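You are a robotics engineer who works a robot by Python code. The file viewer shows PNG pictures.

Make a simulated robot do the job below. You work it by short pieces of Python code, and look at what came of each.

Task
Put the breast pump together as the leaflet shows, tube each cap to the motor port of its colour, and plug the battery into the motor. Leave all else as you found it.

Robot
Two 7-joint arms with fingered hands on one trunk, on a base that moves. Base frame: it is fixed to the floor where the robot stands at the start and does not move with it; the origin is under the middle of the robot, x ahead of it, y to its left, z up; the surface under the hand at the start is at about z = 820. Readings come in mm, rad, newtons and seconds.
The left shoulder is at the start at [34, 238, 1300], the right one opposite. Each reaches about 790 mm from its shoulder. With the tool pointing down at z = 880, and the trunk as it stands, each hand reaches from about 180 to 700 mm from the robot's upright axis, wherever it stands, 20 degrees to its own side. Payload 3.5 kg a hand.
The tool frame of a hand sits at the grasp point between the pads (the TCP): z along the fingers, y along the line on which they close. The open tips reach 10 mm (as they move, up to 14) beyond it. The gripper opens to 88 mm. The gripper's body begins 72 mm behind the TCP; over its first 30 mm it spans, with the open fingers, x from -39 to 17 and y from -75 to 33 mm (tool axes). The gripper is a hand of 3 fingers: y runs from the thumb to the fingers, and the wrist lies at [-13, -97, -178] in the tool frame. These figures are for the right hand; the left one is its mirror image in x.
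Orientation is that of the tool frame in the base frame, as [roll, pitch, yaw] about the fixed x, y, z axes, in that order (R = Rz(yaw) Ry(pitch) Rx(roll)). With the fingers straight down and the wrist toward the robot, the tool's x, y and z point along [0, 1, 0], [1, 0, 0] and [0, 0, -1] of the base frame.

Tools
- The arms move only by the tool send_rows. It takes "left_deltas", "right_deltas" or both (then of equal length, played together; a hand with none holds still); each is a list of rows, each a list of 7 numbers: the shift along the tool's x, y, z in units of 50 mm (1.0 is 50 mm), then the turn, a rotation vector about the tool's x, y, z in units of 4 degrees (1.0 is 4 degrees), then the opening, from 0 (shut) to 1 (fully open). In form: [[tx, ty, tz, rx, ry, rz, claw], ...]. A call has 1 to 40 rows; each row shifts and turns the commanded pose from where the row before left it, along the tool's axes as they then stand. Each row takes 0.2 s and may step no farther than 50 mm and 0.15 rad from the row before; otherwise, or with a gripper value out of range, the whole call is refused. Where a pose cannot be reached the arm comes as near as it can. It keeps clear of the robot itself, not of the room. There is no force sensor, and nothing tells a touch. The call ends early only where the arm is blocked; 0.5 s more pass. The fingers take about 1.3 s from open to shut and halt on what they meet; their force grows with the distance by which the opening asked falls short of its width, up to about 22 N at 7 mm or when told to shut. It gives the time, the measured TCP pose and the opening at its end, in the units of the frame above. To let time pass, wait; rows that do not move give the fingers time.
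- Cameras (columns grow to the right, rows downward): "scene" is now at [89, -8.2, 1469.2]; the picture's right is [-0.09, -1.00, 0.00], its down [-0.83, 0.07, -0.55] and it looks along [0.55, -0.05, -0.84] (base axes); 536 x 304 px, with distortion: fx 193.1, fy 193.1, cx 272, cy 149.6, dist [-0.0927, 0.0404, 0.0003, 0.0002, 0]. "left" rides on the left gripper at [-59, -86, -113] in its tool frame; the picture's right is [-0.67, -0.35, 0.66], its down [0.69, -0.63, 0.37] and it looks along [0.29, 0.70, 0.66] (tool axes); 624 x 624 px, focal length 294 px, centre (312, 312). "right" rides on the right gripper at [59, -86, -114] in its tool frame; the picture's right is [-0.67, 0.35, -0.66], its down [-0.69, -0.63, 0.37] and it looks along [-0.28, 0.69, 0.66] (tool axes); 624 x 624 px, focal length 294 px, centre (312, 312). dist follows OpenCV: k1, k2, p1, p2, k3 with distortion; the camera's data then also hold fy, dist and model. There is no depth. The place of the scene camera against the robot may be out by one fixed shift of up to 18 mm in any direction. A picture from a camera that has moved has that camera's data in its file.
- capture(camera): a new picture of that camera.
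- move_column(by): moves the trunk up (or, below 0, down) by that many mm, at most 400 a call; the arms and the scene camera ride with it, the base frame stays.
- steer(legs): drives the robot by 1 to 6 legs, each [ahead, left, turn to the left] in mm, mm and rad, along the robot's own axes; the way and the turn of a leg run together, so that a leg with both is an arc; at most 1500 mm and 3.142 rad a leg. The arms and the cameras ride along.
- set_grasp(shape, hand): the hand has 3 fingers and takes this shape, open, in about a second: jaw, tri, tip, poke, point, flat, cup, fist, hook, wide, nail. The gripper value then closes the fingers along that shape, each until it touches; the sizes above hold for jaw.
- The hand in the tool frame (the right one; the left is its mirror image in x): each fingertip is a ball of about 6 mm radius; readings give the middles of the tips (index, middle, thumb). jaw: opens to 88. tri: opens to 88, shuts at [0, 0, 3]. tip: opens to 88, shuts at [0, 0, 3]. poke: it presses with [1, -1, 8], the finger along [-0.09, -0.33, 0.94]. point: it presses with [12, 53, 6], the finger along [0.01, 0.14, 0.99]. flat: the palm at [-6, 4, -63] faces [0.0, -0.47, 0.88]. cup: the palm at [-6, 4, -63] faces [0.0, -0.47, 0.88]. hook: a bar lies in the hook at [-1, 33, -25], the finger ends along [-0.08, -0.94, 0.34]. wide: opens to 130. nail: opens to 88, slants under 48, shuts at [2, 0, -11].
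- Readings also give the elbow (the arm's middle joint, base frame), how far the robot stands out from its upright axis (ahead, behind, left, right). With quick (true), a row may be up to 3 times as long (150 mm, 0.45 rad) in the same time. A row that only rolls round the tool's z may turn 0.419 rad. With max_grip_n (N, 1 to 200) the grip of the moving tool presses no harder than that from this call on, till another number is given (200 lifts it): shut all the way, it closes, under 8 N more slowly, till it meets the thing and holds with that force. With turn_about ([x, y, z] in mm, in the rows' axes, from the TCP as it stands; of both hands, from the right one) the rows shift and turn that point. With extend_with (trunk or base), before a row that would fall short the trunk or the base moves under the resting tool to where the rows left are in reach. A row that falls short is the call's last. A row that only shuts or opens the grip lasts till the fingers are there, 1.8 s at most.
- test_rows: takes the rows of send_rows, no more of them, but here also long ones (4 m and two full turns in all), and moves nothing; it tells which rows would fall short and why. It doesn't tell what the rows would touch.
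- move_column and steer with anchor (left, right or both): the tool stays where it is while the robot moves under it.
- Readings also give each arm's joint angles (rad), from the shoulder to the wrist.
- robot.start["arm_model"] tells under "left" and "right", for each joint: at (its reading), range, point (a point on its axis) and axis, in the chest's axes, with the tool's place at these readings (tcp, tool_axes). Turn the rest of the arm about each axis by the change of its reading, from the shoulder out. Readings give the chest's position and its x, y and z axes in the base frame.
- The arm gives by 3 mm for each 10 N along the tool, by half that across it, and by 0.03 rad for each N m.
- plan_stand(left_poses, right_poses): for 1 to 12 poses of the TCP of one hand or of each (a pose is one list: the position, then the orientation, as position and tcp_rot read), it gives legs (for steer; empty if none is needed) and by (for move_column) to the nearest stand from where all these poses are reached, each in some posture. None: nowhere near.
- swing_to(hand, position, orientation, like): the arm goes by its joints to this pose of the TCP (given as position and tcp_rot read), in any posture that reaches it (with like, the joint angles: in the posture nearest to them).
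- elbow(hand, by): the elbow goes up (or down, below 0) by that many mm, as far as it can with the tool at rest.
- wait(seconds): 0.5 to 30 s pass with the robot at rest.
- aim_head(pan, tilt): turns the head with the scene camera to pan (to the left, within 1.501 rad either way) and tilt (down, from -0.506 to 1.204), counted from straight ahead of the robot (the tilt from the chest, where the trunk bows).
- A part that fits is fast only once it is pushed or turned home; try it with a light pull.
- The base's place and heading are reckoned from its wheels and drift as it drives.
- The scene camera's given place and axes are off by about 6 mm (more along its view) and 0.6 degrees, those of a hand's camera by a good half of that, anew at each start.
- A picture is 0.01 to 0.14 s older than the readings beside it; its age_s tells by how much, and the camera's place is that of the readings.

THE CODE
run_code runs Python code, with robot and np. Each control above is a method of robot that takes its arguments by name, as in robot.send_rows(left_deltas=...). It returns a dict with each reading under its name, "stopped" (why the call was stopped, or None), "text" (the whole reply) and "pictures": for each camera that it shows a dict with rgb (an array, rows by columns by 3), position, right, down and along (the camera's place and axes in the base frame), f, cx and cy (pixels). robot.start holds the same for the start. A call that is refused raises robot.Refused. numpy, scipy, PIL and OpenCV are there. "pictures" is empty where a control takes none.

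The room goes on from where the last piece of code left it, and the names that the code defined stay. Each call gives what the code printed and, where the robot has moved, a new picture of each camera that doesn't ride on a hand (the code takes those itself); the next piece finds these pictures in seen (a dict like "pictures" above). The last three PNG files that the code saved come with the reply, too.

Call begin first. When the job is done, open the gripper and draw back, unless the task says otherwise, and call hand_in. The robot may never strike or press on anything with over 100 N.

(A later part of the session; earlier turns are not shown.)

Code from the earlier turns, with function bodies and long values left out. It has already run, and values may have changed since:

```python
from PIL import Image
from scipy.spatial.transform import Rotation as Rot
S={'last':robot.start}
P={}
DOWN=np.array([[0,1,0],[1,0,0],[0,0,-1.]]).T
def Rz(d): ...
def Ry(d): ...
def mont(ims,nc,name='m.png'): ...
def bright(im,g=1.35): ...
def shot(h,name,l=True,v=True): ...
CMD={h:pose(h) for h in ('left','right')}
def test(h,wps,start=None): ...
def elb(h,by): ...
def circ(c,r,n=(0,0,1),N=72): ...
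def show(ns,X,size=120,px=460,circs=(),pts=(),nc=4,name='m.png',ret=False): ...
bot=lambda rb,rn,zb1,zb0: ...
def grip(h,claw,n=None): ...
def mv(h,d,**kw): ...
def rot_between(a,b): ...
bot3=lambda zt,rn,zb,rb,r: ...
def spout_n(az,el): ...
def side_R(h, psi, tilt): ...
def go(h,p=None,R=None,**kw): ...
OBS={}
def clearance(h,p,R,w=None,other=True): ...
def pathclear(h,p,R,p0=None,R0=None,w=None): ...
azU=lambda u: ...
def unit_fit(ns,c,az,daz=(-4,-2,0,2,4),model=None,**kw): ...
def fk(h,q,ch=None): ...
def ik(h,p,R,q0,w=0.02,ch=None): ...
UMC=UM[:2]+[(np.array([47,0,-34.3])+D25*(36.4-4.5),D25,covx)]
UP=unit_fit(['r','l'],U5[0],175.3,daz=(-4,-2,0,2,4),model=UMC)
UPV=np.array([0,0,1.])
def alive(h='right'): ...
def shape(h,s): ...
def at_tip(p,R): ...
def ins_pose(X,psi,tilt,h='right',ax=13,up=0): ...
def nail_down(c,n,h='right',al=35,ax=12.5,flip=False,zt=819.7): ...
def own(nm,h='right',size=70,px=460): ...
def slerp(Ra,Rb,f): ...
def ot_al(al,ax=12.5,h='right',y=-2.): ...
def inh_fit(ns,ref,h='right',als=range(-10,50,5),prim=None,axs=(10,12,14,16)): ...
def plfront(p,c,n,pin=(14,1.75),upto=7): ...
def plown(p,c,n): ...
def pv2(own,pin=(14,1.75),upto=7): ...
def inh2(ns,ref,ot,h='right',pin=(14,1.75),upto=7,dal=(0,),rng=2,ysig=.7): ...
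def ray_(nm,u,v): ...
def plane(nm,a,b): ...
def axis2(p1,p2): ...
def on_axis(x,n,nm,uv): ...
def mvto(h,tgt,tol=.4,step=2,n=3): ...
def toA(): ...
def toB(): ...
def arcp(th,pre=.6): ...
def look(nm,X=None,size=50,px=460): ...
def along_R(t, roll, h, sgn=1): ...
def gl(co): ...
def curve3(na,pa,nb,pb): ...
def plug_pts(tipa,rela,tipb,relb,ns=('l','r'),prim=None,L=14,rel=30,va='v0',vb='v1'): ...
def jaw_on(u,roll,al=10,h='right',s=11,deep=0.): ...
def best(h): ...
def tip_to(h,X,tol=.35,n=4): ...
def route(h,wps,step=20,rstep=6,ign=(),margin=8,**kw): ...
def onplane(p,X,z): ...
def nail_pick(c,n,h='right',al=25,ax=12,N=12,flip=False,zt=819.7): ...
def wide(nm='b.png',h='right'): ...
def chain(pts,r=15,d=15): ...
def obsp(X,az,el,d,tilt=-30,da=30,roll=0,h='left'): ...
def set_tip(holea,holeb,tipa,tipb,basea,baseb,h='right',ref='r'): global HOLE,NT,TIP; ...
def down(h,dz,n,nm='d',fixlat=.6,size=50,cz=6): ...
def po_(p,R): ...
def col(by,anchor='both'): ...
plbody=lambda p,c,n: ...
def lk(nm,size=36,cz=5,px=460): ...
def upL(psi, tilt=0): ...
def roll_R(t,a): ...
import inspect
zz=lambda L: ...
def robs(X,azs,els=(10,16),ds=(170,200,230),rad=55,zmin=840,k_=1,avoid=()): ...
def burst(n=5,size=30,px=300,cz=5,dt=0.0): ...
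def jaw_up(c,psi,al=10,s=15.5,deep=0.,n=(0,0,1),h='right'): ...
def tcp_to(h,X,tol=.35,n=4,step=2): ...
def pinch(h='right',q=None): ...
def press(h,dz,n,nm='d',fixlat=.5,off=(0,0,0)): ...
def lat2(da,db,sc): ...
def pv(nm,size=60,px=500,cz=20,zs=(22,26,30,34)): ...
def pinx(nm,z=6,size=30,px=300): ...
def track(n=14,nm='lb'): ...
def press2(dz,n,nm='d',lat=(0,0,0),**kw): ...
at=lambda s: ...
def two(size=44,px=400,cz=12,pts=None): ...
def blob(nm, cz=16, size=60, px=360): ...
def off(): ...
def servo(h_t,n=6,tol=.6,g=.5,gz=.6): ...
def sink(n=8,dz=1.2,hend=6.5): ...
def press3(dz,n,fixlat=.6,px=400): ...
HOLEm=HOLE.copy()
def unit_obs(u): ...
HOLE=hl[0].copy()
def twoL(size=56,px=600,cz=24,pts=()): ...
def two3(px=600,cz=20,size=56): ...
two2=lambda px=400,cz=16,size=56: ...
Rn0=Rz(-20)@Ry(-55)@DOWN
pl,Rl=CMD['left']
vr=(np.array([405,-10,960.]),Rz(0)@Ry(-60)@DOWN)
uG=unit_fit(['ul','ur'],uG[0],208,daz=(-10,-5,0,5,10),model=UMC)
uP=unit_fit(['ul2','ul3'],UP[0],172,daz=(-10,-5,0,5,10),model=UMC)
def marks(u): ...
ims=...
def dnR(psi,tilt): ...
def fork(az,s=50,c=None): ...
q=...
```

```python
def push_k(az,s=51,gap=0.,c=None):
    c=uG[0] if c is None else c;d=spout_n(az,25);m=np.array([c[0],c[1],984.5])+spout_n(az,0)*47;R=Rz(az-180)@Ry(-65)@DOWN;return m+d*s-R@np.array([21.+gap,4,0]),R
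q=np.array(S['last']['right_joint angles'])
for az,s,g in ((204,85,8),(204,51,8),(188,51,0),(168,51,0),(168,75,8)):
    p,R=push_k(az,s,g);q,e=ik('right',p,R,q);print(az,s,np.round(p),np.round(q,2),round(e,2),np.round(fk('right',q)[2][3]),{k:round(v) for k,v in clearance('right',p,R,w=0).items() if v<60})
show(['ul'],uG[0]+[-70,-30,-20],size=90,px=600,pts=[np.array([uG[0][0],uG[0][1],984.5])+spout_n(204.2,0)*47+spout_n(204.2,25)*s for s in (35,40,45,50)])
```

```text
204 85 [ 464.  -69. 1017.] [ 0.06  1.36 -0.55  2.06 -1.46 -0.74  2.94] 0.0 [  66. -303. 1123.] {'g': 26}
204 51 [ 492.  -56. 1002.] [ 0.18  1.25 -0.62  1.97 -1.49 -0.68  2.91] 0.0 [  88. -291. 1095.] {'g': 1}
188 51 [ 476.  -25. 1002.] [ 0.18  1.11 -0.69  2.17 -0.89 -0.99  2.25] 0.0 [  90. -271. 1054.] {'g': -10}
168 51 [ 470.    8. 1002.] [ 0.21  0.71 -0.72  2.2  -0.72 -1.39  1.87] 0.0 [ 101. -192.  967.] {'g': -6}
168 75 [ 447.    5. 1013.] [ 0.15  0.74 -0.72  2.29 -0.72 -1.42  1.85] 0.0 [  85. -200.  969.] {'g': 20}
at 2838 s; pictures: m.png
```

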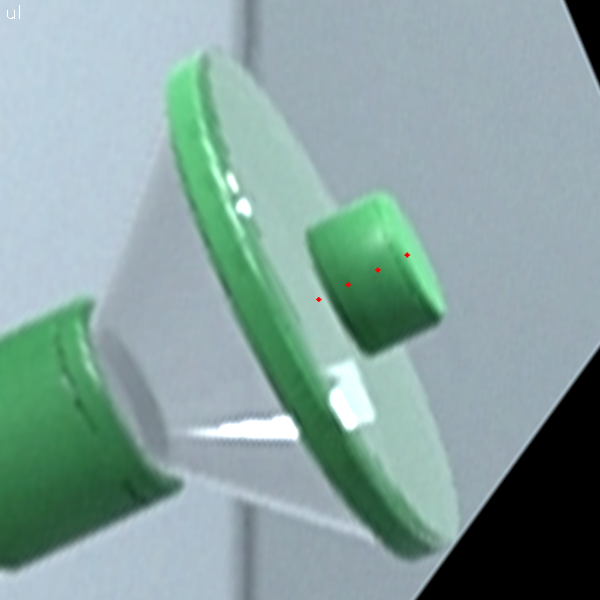

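```python
def push_k(az,s=51.5,gap=0.,c=None):
    c=uG[0] if c is None else c;d=spout_n(az,25);m=np.array([c[0],c[1],984.5])+spout_n(az,0)*47;R=Rz((az-180)*.7-2)@Ry(-65)@DOWN;return m+d*s-R@np.array([21.+gap,4,0]),R
grip('right',0.03,5)
route('right',[(np.array([425,-45,995.]),push_k(204)[1]),push_k(204.5,85,8)],step=12)
route('right',[push_k(204.5,52,8)],step=5,ign=('g',))
shot('right','ur',v=False);print(P['ur']['best'][0]-CMD['right'][0])
show(['ur'],uG[0]+[-70,-35,-15],size=130,px=620,pts=marks(uG))
```

```text
grip right 1.2 [[5.2, 7.0, 3.4], [-10.1, 7.3, 4.1], [-0.5, -7.5, 3.7]] None
2 rows: every row is in reach
right [ 461.9  -71.7 1014.7] [-0.094, 1.159, -0.328, 2.152, -1.241, -0.611, 2.489] [33.1, -280.8, 1071.6] 1.2
1 rows: every row is in reach
right [ 488.4  -57.8 1001.3] [0.03, 1.084, -0.419, 2.058, -1.25, -0.59, 2.45] [59.8, -271.0, 1049.3] 1.2
[ 0.91 -0.08 -2.38]
at 2846 s; pictures: scene, m.png
```

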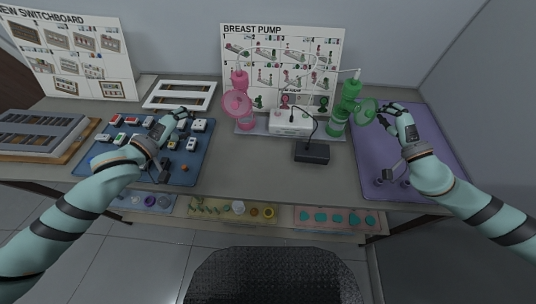

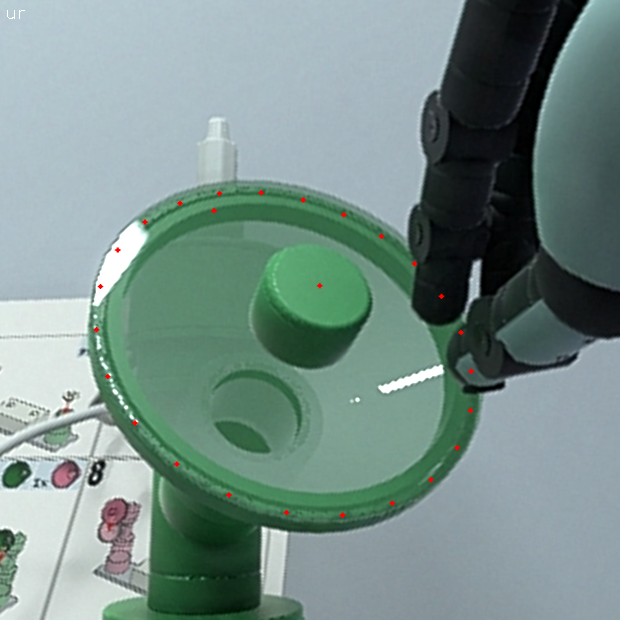

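```python
def sweep(a0,a1,st=2.5):
    for az in np.linspace(a0,a1,int(abs(a1-a0)/st)+1)[1:]:
        p,R=push_k(az,52,0);go('right',p+[0,0,1.5],R,step=2,rstep=2,q=True)
p,R=push_k(204.5,52,1);go('right',p+[0,0,1.5],R,step=2,q=True)
sweep(204.5,189)
shot('right','ur',v=False);shot('left','ul',v=False)
u=unit_fit(['ur','ul'],uG[0],190,daz=(-4,0,4),model=UMC)
show(['ur','ul'],uG[0]+[-40,-10,-50],size=280,px=620,pts=marks(u))
```

```text
unit c [ 568.3    9.7 1018. ] z [ 0.01 -0.02  1.  ] az 191.7 scores [0.16 0.24 0.19] shield [493.7  -5.3 997.9]
at 2852 s; pictures: scene, m.png
```

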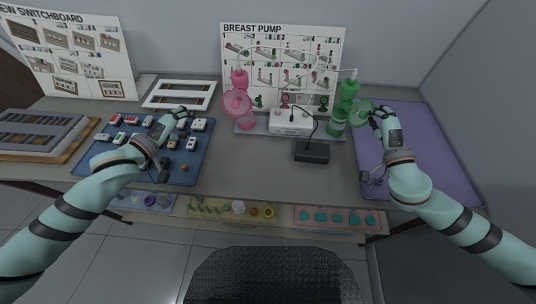

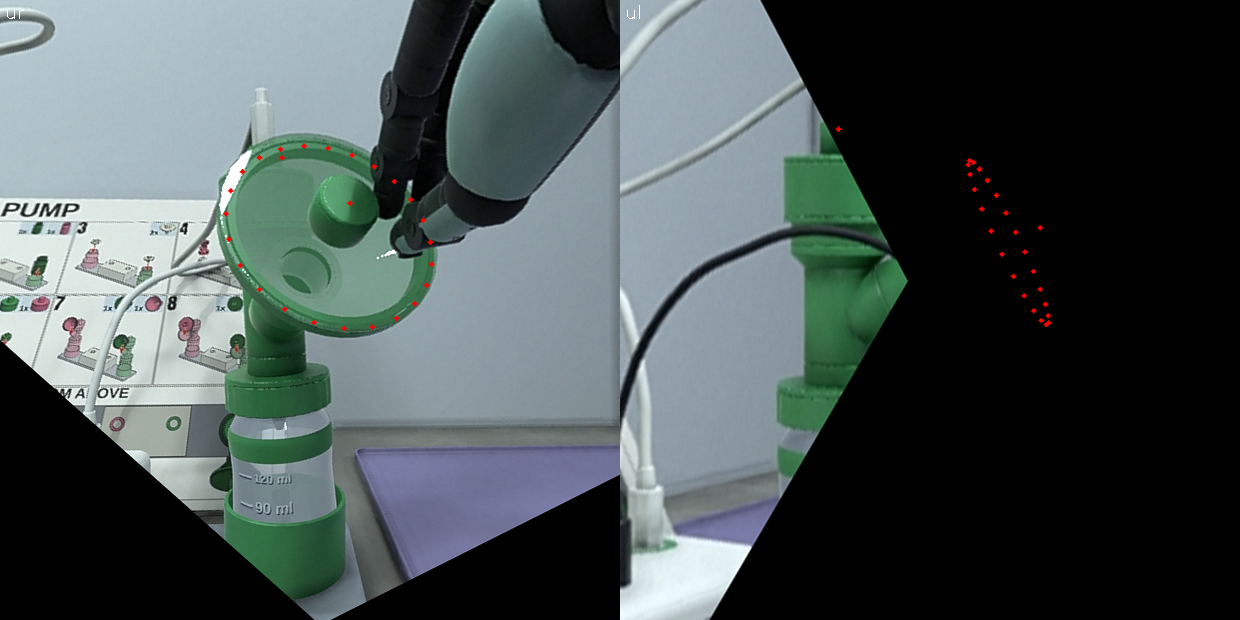

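```python
p,R=push_k(198,53,4);go('right',p+[0,0,1.5],R,step=2,rstep=2,q=True);robot.wait(seconds=1.5)
route('left',[(np.array([420,330,965.]),Rz(-25)@Ry(-55)@DOWN)])
shot('right','ur',v=False);shot('left','ul',v=False)
u=unit_fit(['ur','ul'],uG[0],194,daz=(-6,-3,0,3,6),model=UMC)
show(['ur','ul'],uG[0]+[-40,-10,-50],size=280,px=620,pts=marks(u))
```

```text
1 rows: every row is in reach
left [418.2 332.4 962.9] [-0.129, 0.342, -0.389, 2.267, 0.113, -0.379, 0.311] [-9.9, 558.4, 916.7] 35.5
unit c [ 567.6    7.4 1019.2] z [-0.02  0.01  1.  ] az 196.1 scores [0.34 0.36 0.52 0.51 0.5 ] shield [495.1 -13.9 997.4]
at 2859 s; pictures: scene, m.png
```

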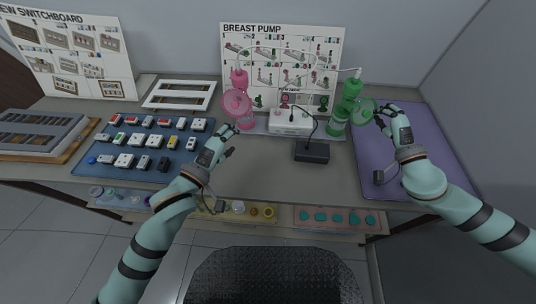

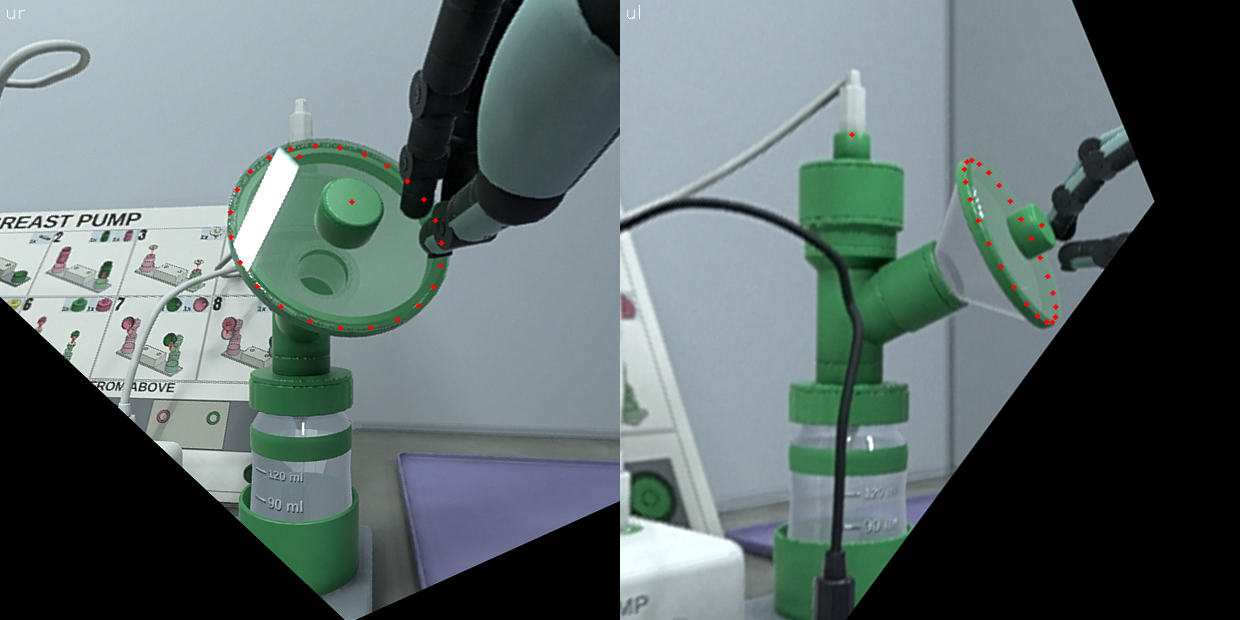

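```python
p,R=push_k(196,52,1);go('right',p+[0,0,1.5],R,step=2,q=True)
sweep(196,178);shot('right','u0',v=False);ims=show(['u0'],uG[0]+[-40,0,-50],size=280,px=500,ret=True)
sweep(178,165);shot('right','u1',v=False);ims+=show(['u1'],uG[0]+[-40,0,-50],size=280,px=500,ret=True)
for az in (168,171,174,177):
    p,R=push_k(az,52.5,1);go('right',p+[0,0,1.5],R,step=2,rstep=2,q=True)
robot.wait(seconds=1.5)
shot('right','ur',v=False);shot('left','ul',v=False)
u=unit_fit(['ur','ul'],uG[0],173,daz=(-6,-3,0,3,6),model=UMC)
ims+=show(['ur','ul'],uG[0]+[-40,0,-50],size=280,px=500,pts=marks(u),ret=True);mont(ims,4)
```

```text
unit c [ 561.6   16.3 1019.5] z [-0.04  0.04  1.  ] az 185.6 scores [0.32 0.26 0.26 0.27 0.41] shield [487.    8.  995.7]
at 2878 s; pictures: scene, m.png
```

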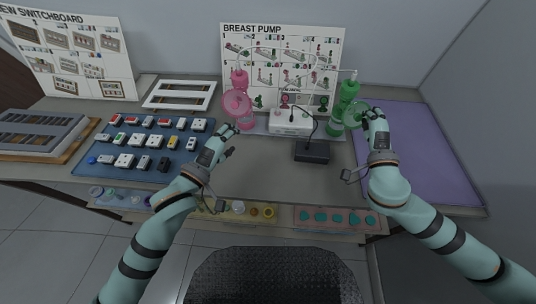

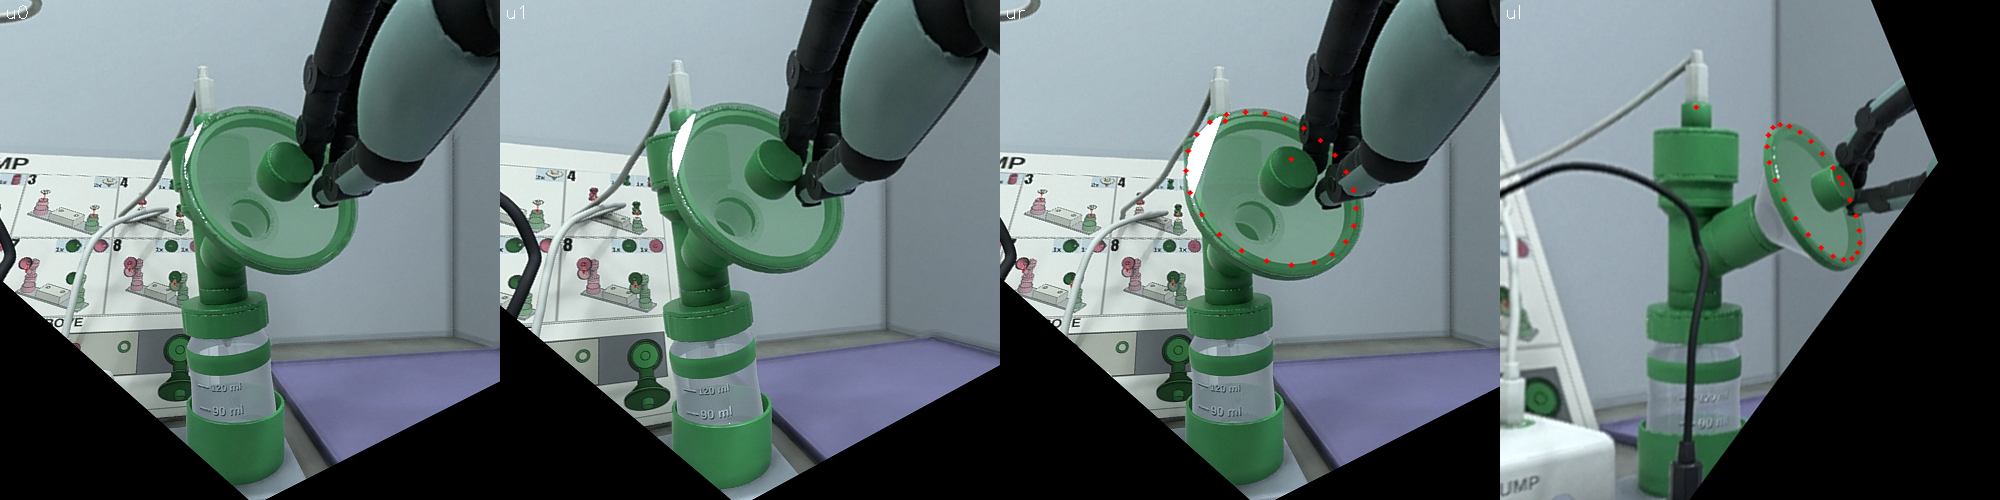

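```python
for az in (180,183,186,189,192):
    p,R=push_k(az,52.5,1);go('right',p+[0,0,1.5],R,step=2,rstep=2,q=True)
p,R=push_k(193,85,3);go('right',p,R,step=5,q=True)
robot.wait(seconds=2)
shot('right','ur',v=False);shot('left','ul',v=False)
u=unit_fit(['ur','ul'],uG[0],186,daz=(-6,-3,0,3,6),model=UMC)
show(['ur','ul'],uG[0]+[-40,0,-50],size=280,px=620,pts=marks(u))
```

```text
unit c [ 563.8    9.7 1020. ] z [-0.05  0.02  1.  ] az 188.1 scores [0.32 0.37 0.56 0.56 0.56] shield [489.7  -1.4 995.8]
at 2887 s; pictures: scene, m.png
```

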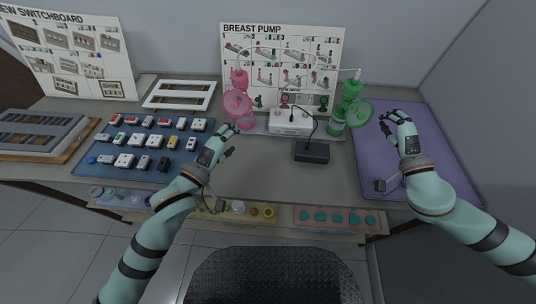

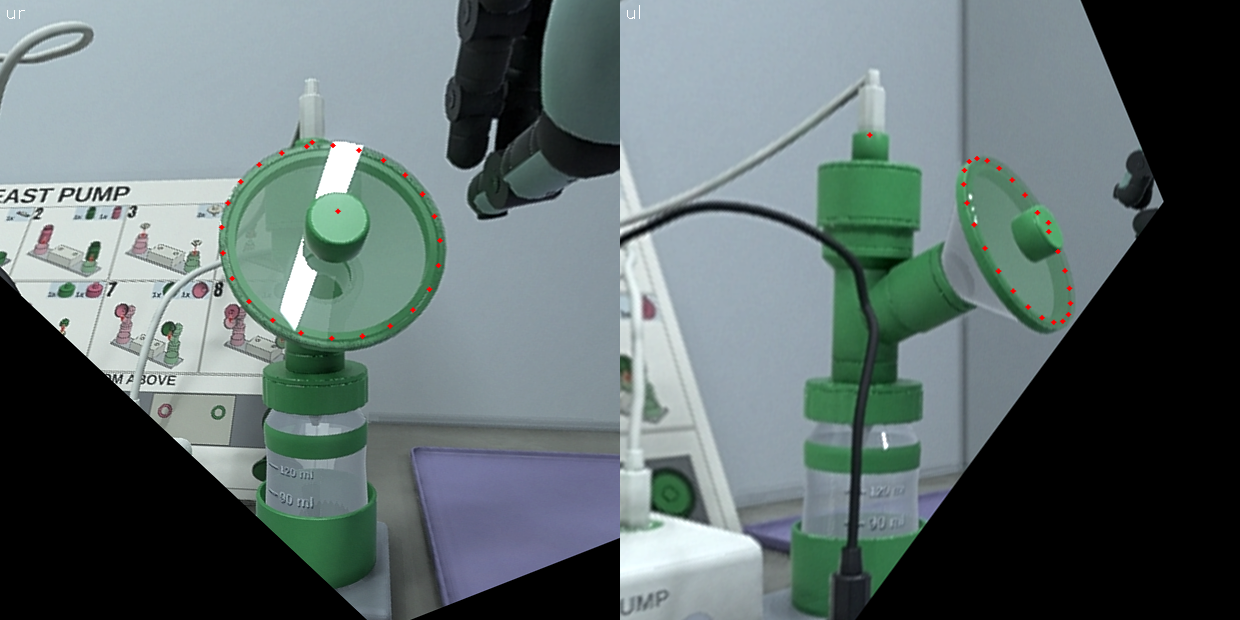

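```python
uG=u;cG=np.array([570.0,8.7,0])
def uobs(az,lean=(0,0)): 
    return unit_obs((np.array([570.,8.7,1019.]),Rz(az)))
OBS['g']=unit_obs(uG)
OBS['g_sh']=OBS['g'][14:];gfull=OBS.pop('g')
for z in (890,):
  for tilt in (0,6):
    for psi in (60,50,40,30,22):
        R=side_R('right',psi,tilt);p=cG+[0,0,z]+R[:,2]*0;q,e=ik('right',p,R,[.3,.5,-.7,1.7,-.9,-.6,2.8])
        print(z,tilt,psi,np.round(q,2),round(e,2),np.round(fk('right',q)[2][3]),{k:round(v) for k,v in clearance('right',p,R,w=70).items() if v<50})
OBS['g']=gfull;OBS.pop('g_sh');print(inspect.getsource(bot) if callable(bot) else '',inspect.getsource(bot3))
```

```text
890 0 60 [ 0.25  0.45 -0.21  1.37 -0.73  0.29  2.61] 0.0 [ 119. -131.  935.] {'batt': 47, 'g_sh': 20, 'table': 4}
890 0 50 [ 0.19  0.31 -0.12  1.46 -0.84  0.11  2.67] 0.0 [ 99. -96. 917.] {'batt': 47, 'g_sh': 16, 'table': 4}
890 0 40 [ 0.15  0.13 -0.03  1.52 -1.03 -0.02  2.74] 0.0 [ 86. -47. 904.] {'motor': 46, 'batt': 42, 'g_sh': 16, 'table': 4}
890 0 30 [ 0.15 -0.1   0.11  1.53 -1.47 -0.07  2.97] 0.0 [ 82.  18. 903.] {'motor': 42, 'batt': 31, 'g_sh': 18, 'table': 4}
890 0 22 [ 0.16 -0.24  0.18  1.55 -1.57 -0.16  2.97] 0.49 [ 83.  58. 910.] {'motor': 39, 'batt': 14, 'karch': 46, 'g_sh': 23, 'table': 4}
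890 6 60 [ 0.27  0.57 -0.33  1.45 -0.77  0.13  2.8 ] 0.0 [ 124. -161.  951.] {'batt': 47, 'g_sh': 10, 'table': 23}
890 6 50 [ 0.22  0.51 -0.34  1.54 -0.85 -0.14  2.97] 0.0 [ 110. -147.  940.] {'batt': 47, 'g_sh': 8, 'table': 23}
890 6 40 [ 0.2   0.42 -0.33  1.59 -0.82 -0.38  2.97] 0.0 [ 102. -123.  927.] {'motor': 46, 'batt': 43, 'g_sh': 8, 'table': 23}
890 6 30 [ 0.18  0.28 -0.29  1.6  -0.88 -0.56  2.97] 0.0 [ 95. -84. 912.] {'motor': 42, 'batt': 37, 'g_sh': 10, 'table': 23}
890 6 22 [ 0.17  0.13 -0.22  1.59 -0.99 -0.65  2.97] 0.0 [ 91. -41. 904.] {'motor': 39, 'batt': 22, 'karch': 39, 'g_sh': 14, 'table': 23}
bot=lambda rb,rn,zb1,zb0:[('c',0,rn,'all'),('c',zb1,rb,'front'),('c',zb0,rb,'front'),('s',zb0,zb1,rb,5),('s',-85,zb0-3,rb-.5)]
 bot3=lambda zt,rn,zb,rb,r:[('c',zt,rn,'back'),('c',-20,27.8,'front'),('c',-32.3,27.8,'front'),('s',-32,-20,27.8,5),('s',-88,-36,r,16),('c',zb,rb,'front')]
at 2887 s; pictures: none, as the robot has not moved
```

```python
cb=uG[0]+uG[1][:,2]*(886-uG[0][2])/uG[1][2,2];print(cb)
Rb_=side_R('right',42,4);pb_=cb-Rb_@np.array([-2,0,2.])
p,R=CMD['right']
route('right',[(np.array([420,-60,965.]),slerp(R,Rb_,.35))],step=15)
elb('right',-80)
route('right',[(np.array([450,-70,915.]),slerp(R,Rb_,.75)),(pb_-Rb_[:,2]*85+[0,-15,5],Rb_)],step=12,claw=0.8)
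OBS['g_sh']=OBS['g'][14:]
print(pathclear('right',pb_,Rb_,w=70))
shot('right','ur',v=False);shot('left','ul',v=False)
show(['ur','ul'],cb+[-40,-20,40],size=300,px=620,pts=[cb])
```

```text
[570.22   7.5  886.  ]
2 rows: every row is in reach
right [419.3 -63.1 965.1] [-0.264, 0.899, -0.314, 2.183, -1.168, -0.665, 2.707] [-22.6, -240.8, 1013.3] 2.6
elbow [-64.4, -132.0, 939.7] None
3 rows: every row is in reach
right [505.2 -67.9 899.1] [-0.061, 0.445, -0.072, 1.758, -0.161, -0.079, 2.149] [21.5, -136.9, 926.7] 70.0
{'p': 254, 'motor': 49, 'blue': 400, 'batt': 44, 'tg': 68, 'pplug': 321, 'pm': 169, 'tp': 172, 'km': 117, 'kb': 95, 'karch': 89, 'g': -1, 'g_sh': 12, 'table': 15, 'wall': 244, 'leaf': 99, 'back': 237, 'other': 291}
at 2893 s; pictures: scene, m.png
```

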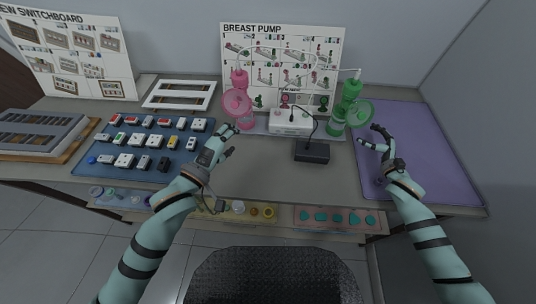

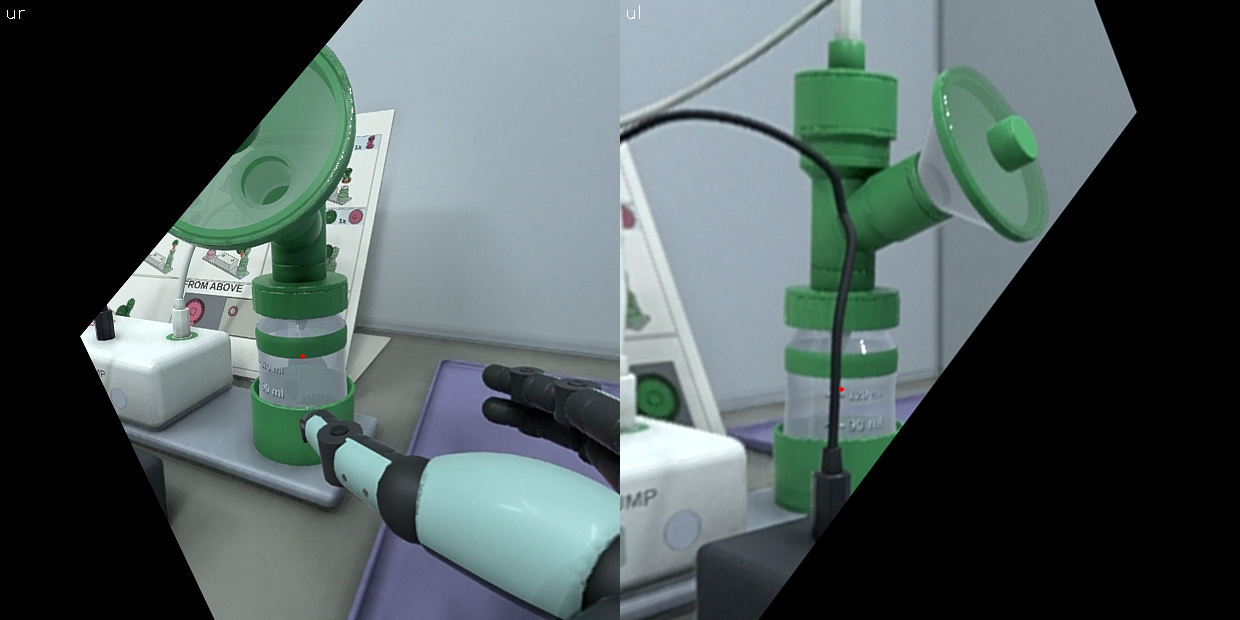

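```python
pb_=pb_+[0,0,2]
grip('right',0.9)
route('right',[(pb_-Rb_[:,2]*60,Rb_),(pb_-Rb_[:,2]*25,Rb_)],step=8,ign=('g',))
shot('right','ur',v=False);shot('left','ul',v=False);print(P['ur']['best'][0]-CMD['right'][0],'tcpv' in P['ur'])
show(['ur','ul'],cb+[-50,-10,50],size=300,px=620,pts=[cb])
```

```text
grip right 77.5 [[5.1, 45.5, 3.6], [-9.5, 45.3, 2.4], [-0.2, -46.2, 1.6]] None
2 rows: every row is in reach
right [550.4 -14.3 889.4] [0.084, 0.288, -0.098, 1.634, -0.211, -0.117, 2.072] [67.6, -94.0, 911.3] 77.5
[-0.89 -4.28 -2.73] True
at 2897 s; pictures: scene, m.png
```

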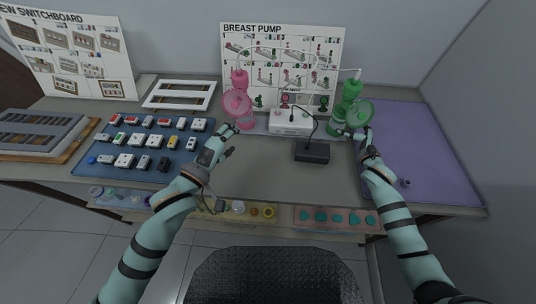

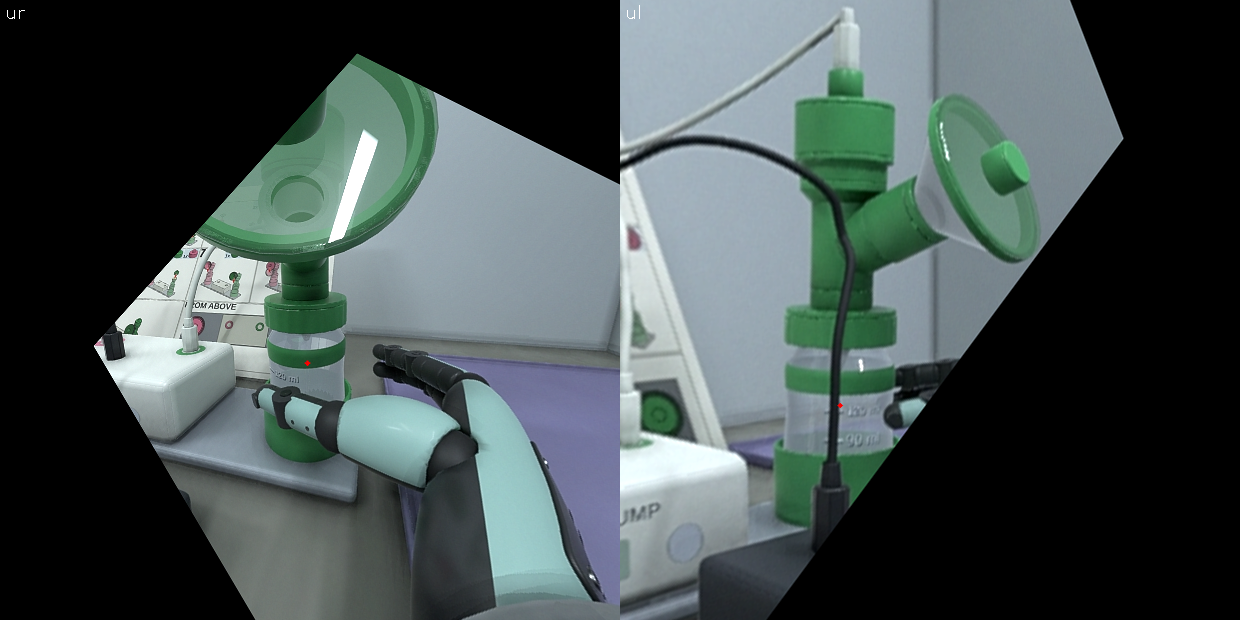

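```python
tcp_to('right',pb_-Rb_[:,2]*25,tol=1,n=2,step=3)
mv('right',Rb_[:,2]*25,step=5,q=True);t_,R_=tcp_to('right',pb_,tol=.7,n=3);print(np.degrees(Rot.from_matrix(R_@Rb_.T).as_rotvec()))
grip('right',0,7)
shot('right','ur',v=False);shot('left','ul',v=False);print(P['ur']['best'][0]-pb_,S['last']['right_joint angles'])
u=unit_fit(['ul'],uG[0],188,daz=(-2,0,2),model=UMC)
show(['ur','ul'],cb+[-50,-10,50],size=300,px=620,pts=marks(u))
```

```text
tcp err [ 0.82 -0.3  -0.1 ] True
tcp err [0.   0.15 0.18] True
[-0.49  0.24  0.28]
grip right 50.8 [[3.9, 29.4, 3.1], [-10.5, 31.2, 3.5], [-0.1, -32.1, 2.5]] None
[ 0.09 -0.03  0.58] [0.145, 0.23, -0.098, 1.583, -0.227, -0.134, 2.046]
unit c [ 562.7    8.7 1019.6] z [-0.04 -0.01  1.  ] az 189.0 scores [0.63 0.63 0.63] shield [488.5  -3.  995.8]
at 2902 s; pictures: scene, m.png
```

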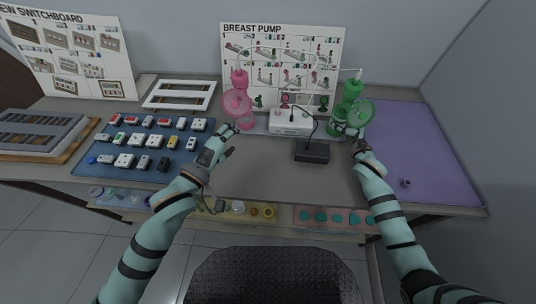

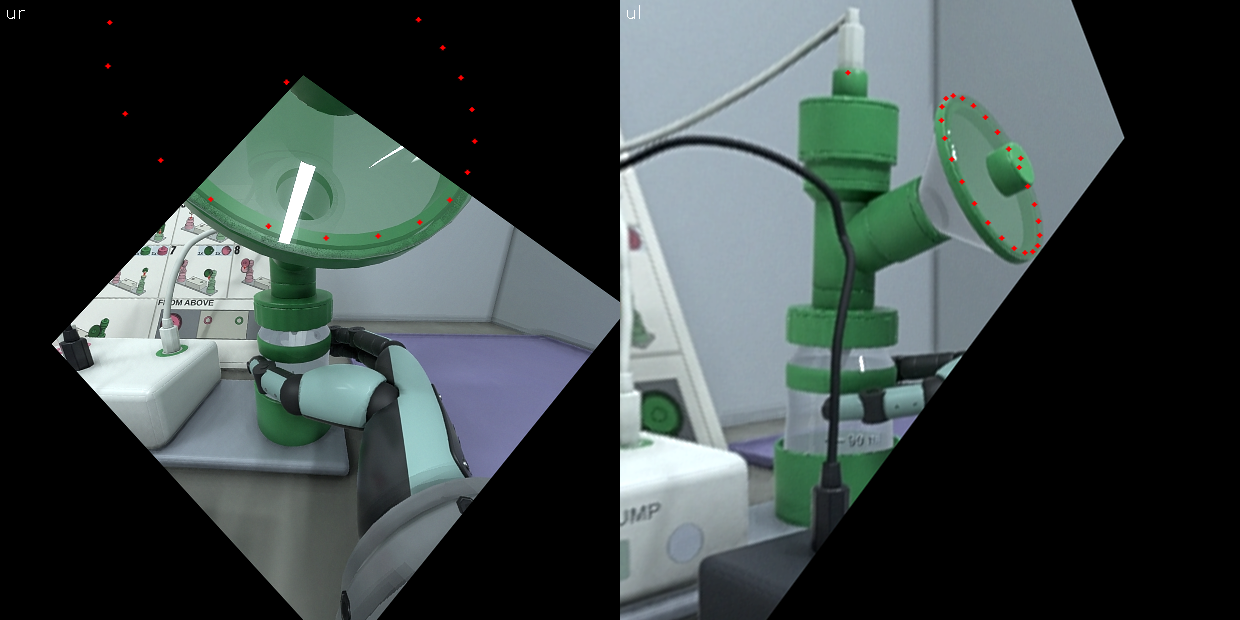

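```python
grip('right',0,10)
p0,R0=CMD['right'];cgr=p0+R0@np.array([-2,0,2.]);Rs_=rot_between(np.array([-.045,.0,1])/np.linalg.norm([-.045,0,1]),UPV)
wps=[]
for a in (0,-4,-8,-12,-17):
    Rd=Rz(a)@Rs_;wps.append((cgr+np.array([-.3,.6,-.3])+Rd@(p0-cgr),Rd@R0))
print(test('right',wps)['text'][-300:]);print({k:round(v) for k,v in clearance('right',*wps[-1],w=50).items() if v<50})
for w in wps:
    r=go('right',*w,step=2,rstep=1.5,q=True);t_,R_=best('right');print(np.round(t_-w[0],1),np.round(np.degrees(Rot.from_matrix(R_@w[1].T).as_rotvec()),1),r['right_joint angles'][4:],r['right_width'])
shot('right','ur',v=False);shot('left','ul',v=False)
u=unit_fit(['ul'],np.array([569,8.7,1019.2]),173,daz=(-4,-2,0,2,4),model=UMC)
show(['ur','ul'],cb+[-50,-10,50],size=300,px=620,pts=marks(u))
```

```text
grip right 49.9 [[3.9, 29.4, 3.1], [-10.3, 31.1, 4.5], [-0.1, -32.1, 2.5]] None
5 rows: every row is in reach
every row is in reach
right fingertips at the last pose, as now bent (base frame): [[585.0, -15.0, 895.0], [585.0, -15.0, 880.0], [558.0, 41.0, 891.0]]
{'motor': 48, 'batt': 29, 'karch': 47, 'g': -4, 'g_sh': 11, 'table': 28}
[-0.2 -3.2 -2.3] [0.  0.2 0.3] [-0.173, -0.216, 2.075] 49.9
[ 0.4 -3.4 -2.4] [-0.2  0.2  0.4] [-0.237, -0.246, 2.049] 49.9
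[ 0.1 -3.6 -2.7] [-0.4  0.3  0.3] [-0.316, -0.265, 2.019] 50.0
[-0.5 -3.5 -2.6] [-0.   0.   0.3] [-0.482, -0.253, 2.082] 49.8
[-0.1 -3.7 -2.6] [-0.2  0.2  0.2] [-0.733, -0.265, 2.225] 50.2
unit c [ 566.     6.1 1019.2] z [-0.03 -0.02  1.  ] az 173.6 scores [0.47 0.65 0.65 0.66 0.65] shield [491.1  15.  996.6]
at 2909 s; pictures: scene, m.png
```

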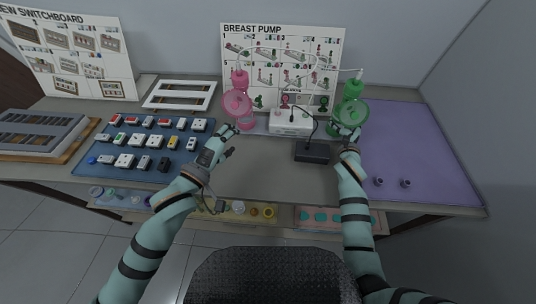

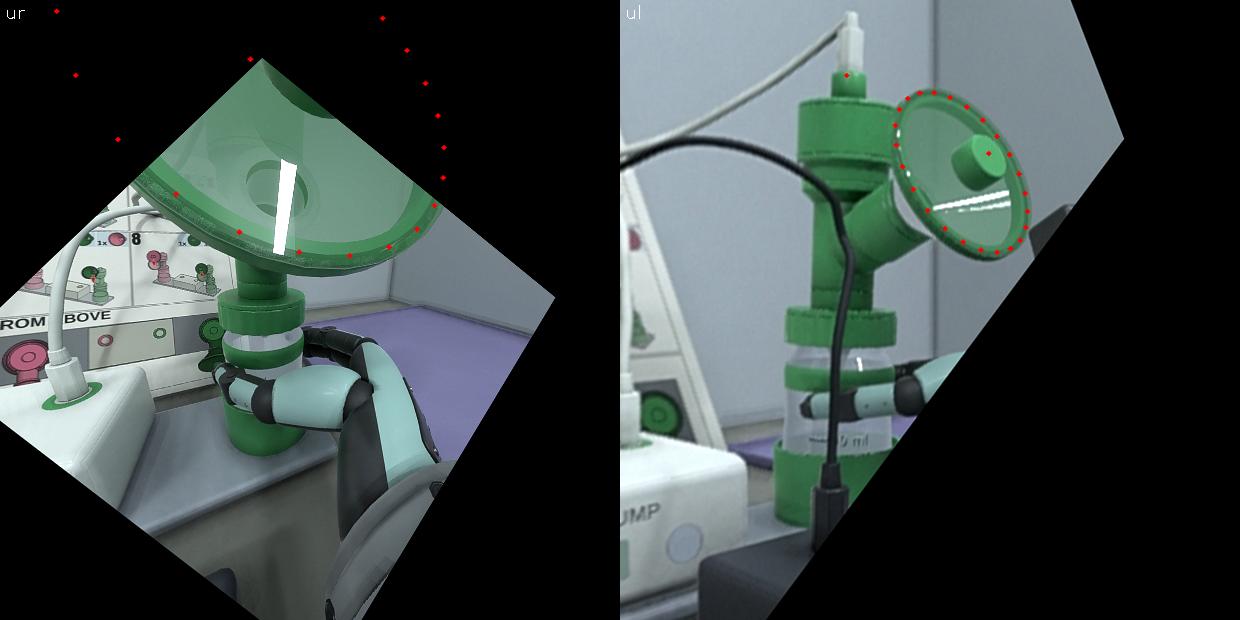

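```python
p0,R0=CMD['right'];dl=best('right')[0]-p0;foot=np.array([571.,9.5,828.])-dl
n_=np.array([-.03,-.015,1]);n_/=np.linalg.norm(n_);Rd=rot_between(n_,UPV)
go('right',foot+Rd@(p0-foot),Rd@R0,step=1,rstep=1,q=True)
shot('left','ul',v=False);u=unit_fit(['ul'],np.array([569,8.7,1019.2]),173,daz=(-2,0,2),model=UMC)
grip('right',0.9);p0,R0=CMD['right']
OBS['g']=unit_obs(u);OBS['g_sh']=OBS['g'][14:]
route('right',[(p0-R0[:,2]*50+[0,-3,2],R0),(p0-R0[:,2]*95+[0,-25,12],R0)],step=8,ign=('g',),margin=5)
robot.wait(seconds=1.5)
shot('right','ur',v=False);shot('left','ul',v=False)
u=unit_fit(['ur','ul'],np.array([569,8.7,1019.2]),173,daz=(-4,-2,0,2,4),model=UMC)
show(['ur','ul'],cb+[-50,-10,50],size=300,px=620,pts=marks(u))
```

```text
unit c [ 571.     9.  1019.5] z [ 0.   -0.01  1.  ] az 173.5 scores [0.66 0.67 0.66] shield [495.5  17.8 998.8]
grip right 78.7 [[4.9, 45.2, 3.4], [-8.6, 45.2, 3.2], [0.0, -46.4, 3.2]] None
2 rows: every row is in reach
right [485.6 -57.5 917.2] [-0.131, 0.161, -0.038, 1.993, -0.433, -0.499, 2.34] [-0.2, -59.1, 907.5] 78.7
unit c [ 563.    11.2 1019.6] z [-0.05  0.01  1.  ] az 173.8 scores [0.24 0.28 0.38 0.37 0.36] shield [488.6  19.3 995.3]
at 2917 s; pictures: scene, m.png
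```

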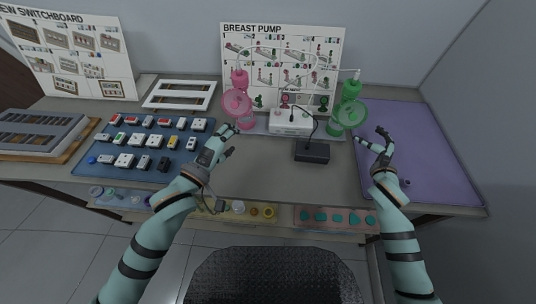

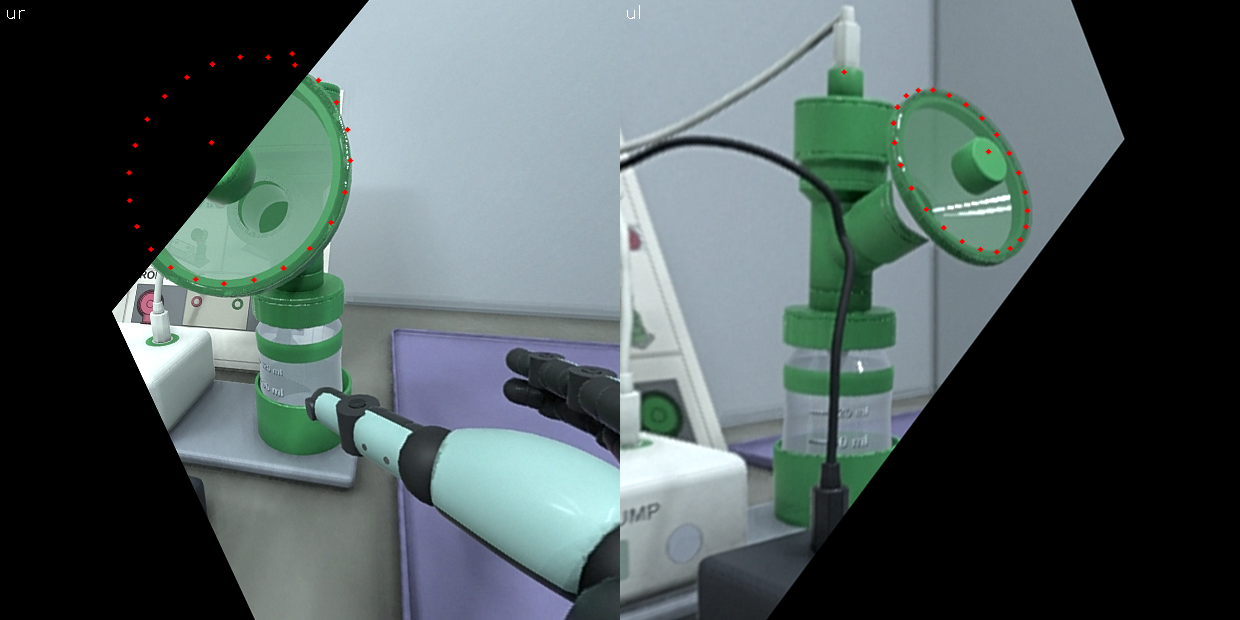

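```python
uG=u;zg=uG[1][:,2];cb=uG[0]+zg*(888-uG[0][2])/zg[2];print(cb)
Rb_=side_R('right',26,5);pb_=cb-Rb_@np.array([-2,0,2.])
OBS['g']=unit_obs(uG);OBS['g_sh']=OBS['g'][14:]
route('right',[(pb_-Rb_[:,2]*70+[0,-6,4],Rb_),(pb_-Rb_[:,2]*30+[0,2,2],Rb_)],step=8,ign=('g',),margin=5)
tcp_to('right',pb_-Rb_[:,2]*30,tol=1,n=2,step=3)
mv('right',Rb_[:,2]*30,step=5,q=True);t_,R_=tcp_to('right',pb_,tol=.7,n=3)
grip('right',0,10)
shot('left','ul',v=False);u=unit_fit(['ul'],uG[0],174,daz=(-2,0,2),model=UMC);print(best('right')[0]-pb_)
show(['ul'],cb+[-30,0,50],size=300,px=620,pts=marks(u))
```

```text
[569.08  10.13 888.  ]
2 rows: every row is in reach
right [541.3  -4.7 893.3] [0.037, -0.037, -0.002, 1.714, -0.855, -0.305, 2.48] [53.4, -2.6, 897.3] 78.7
tcp err [-0.52 -0.61  0.21] True
tcp err [-0.2   0.32  0.15] True
grip right 48.8 [[4.7, 31.1, 2.9], [-8.8, 33.0, 2.3], [0.6, -31.4, 2.0]] None
unit c [ 559.1   13.3 1019.8] z [-0.07  0.02  1.  ] az 175.1 scores [0.67 0.67 0.68] shield [485.   19.4 993.8]
[-0.41  0.32  0.15]
at 2926 s; pictures: scene, m.png
```

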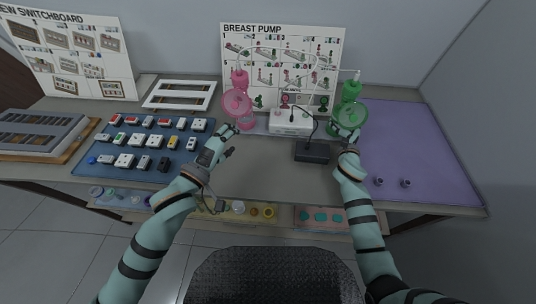

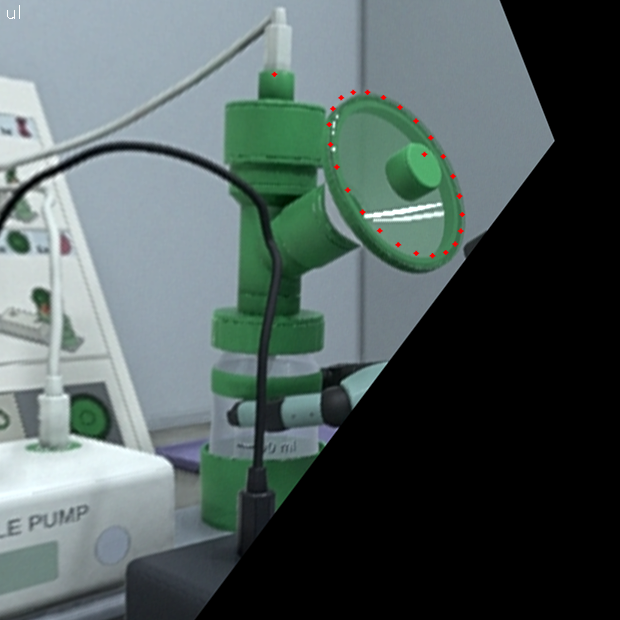

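```python
import inspect
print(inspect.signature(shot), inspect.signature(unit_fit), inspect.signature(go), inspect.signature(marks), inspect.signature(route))
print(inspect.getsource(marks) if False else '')
print(u)
print(CMD['right'][0], best('right')[0])
shot('left','ul')
```

```text
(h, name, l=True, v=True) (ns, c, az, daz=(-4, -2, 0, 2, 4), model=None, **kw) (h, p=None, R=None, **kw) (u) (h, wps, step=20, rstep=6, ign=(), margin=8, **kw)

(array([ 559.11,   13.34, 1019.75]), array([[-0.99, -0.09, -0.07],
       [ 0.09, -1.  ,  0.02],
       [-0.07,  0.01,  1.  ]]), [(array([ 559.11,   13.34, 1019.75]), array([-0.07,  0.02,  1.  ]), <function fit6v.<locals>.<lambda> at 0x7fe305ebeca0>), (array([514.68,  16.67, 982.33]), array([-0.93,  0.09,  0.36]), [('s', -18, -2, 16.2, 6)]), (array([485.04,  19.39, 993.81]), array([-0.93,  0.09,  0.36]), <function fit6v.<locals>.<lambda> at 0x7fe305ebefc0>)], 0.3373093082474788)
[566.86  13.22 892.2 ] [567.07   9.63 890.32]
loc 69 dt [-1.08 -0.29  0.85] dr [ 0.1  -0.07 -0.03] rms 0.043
at 2926 s; pictures: none, as the robot has not moved
```

View /tmp/ul.png

```text
The path /tmp/ul.png does not exist. Please provide a valid path.
```

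```python
import os
print(os.getcwd())
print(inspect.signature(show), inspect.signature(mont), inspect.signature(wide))
u=unit_fit(['ul'],np.array([560,13,1019.5]),175,daz=(-2,0,2),model=UMC)
print(u[0],u[1],u[3])
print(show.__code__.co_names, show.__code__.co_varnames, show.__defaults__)
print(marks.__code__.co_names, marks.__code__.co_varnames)
```

```text
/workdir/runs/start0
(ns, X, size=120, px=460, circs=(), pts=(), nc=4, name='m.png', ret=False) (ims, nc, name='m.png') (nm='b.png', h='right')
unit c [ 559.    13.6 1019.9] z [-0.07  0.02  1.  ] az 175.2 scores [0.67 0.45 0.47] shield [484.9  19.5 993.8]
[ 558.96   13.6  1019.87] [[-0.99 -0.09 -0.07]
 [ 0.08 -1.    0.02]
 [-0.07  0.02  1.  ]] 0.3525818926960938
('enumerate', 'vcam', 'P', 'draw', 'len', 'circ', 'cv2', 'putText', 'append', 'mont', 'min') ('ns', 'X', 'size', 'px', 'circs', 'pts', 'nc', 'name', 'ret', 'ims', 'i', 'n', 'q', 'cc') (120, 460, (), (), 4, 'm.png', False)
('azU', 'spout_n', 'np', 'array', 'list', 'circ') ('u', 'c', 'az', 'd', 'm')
at 2926 s; pictures: none, as the robot has not moved
```

```python
m=marks(u)
print(type(m),len(m))
try:
    show(['ul'],np.array([560,13,930.]),size=300,px=900,circs=m[0],pts=m[1])
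except Exception as e:
    print(e)
    show(['ul'],np.array([560,13,930.]),size=300,px=900,circs=m)
```

```text
<class 'list'> 26
object of type 'numpy.float64' has no len()
Traceback (most recent call last):
  File "code510", line 7, in <module>
    show(['ul'],np.array([560,13,930.]),size=300,px=900,circs=m)
    ~~~~^^^^^^^^^^^^^^^^^^^^^^^^^^^^^^^^^^^^^^^^^^^^^^^^^^^^^^^^
  File "code20", line 30, in show
    for cc in circs: draw(q,circ(*cc,N=36) if len(cc)>2 else circ(*cc,N=36),(255,255,0))
                            ~~~~^^^^^^^^^^
  File "code20", line 22, in circ
    a,b,n=basis(n);t=np.linspace(0,2*np.pi,N,endpoint=False)[:,None];return np.array(c)+r*(np.cos(t)*a+np.sin(t)*b)
          ~~~~~^^^
  File "code20", line 20, in basis
    n=np.array(n,float);n/=np.linalg.norm(n);a=np.cross(n,[0,1,0] if abs(n[1])<.9 else [1,0,0]);a/=np.linalg.norm(a);return a,np.cross(n,a),n
                                                                         ~^^^
IndexError: too many indices for array: array is 0-dimensional, but 1 were indexed
at 2926 s; pictures: none, as the robot has not moved
```

```python
show(['ul'],np.array([560,13,930.]),size=300,px=900,pts=m)
```

```text
at 2926 s; pictures: m.png
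```

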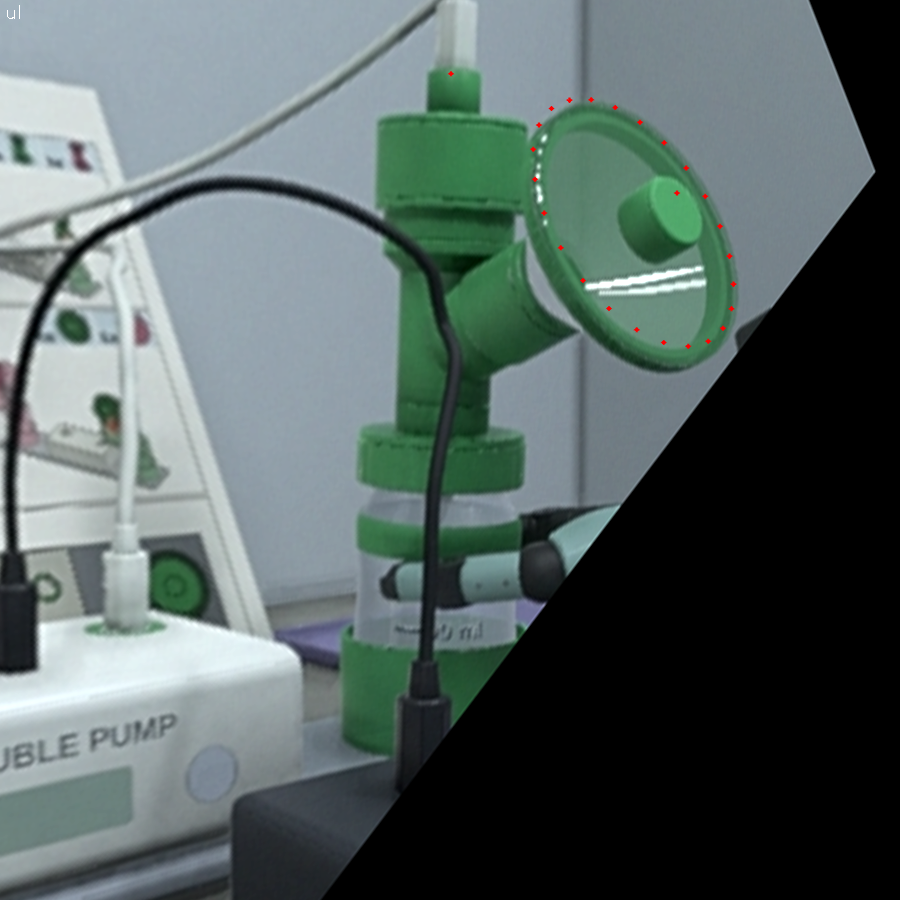

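```python
n_=u[1][:,2]/np.linalg.norm(u[1][:,2])
p0,R0=CMD['right'];dl=best('right')[0]-p0
print(n_,dl)
# bottle axis at rim height
ax=u[0]+n_*((866-u[0][2])/n_[2]);print('axis at rim',ax, 'foot',u[0]+n_*((838-u[0][2])/n_[2]))
piv=ax-dl;Rd=rot_between(n_,UPV)
pn=piv+Rd@(p0-piv)+np.array([-0.5,0,0]);print(pn-p0)
go('right',pn,Rd@R0,step=1,rstep=1,q=True)
shot('left','ul',v=False);u=unit_fit(['ul'],np.array([567,9.5,1019.2]),175,daz=(-2,0,2),model=UMC)
show(['ul'],np.array([565,13,930.]),size=300,px=900,pts=marks(u))
```

```text
[-0.07  0.02  1.  ] [ 0.2  -3.59 -1.88]
axis at rim [569.49  10.2  866.  ] foot [571.41   9.58 838.  ]
[ 1.17 -0.54  0.09]
unit c [ 563.8    8.9 1019.4] z [-0.04 -0.01  1.  ] az 175.4 scores [0.66 0.66 0.66] shield [488.9  15.3 996.1]
at 2927 s; pictures: scene, m.png
```

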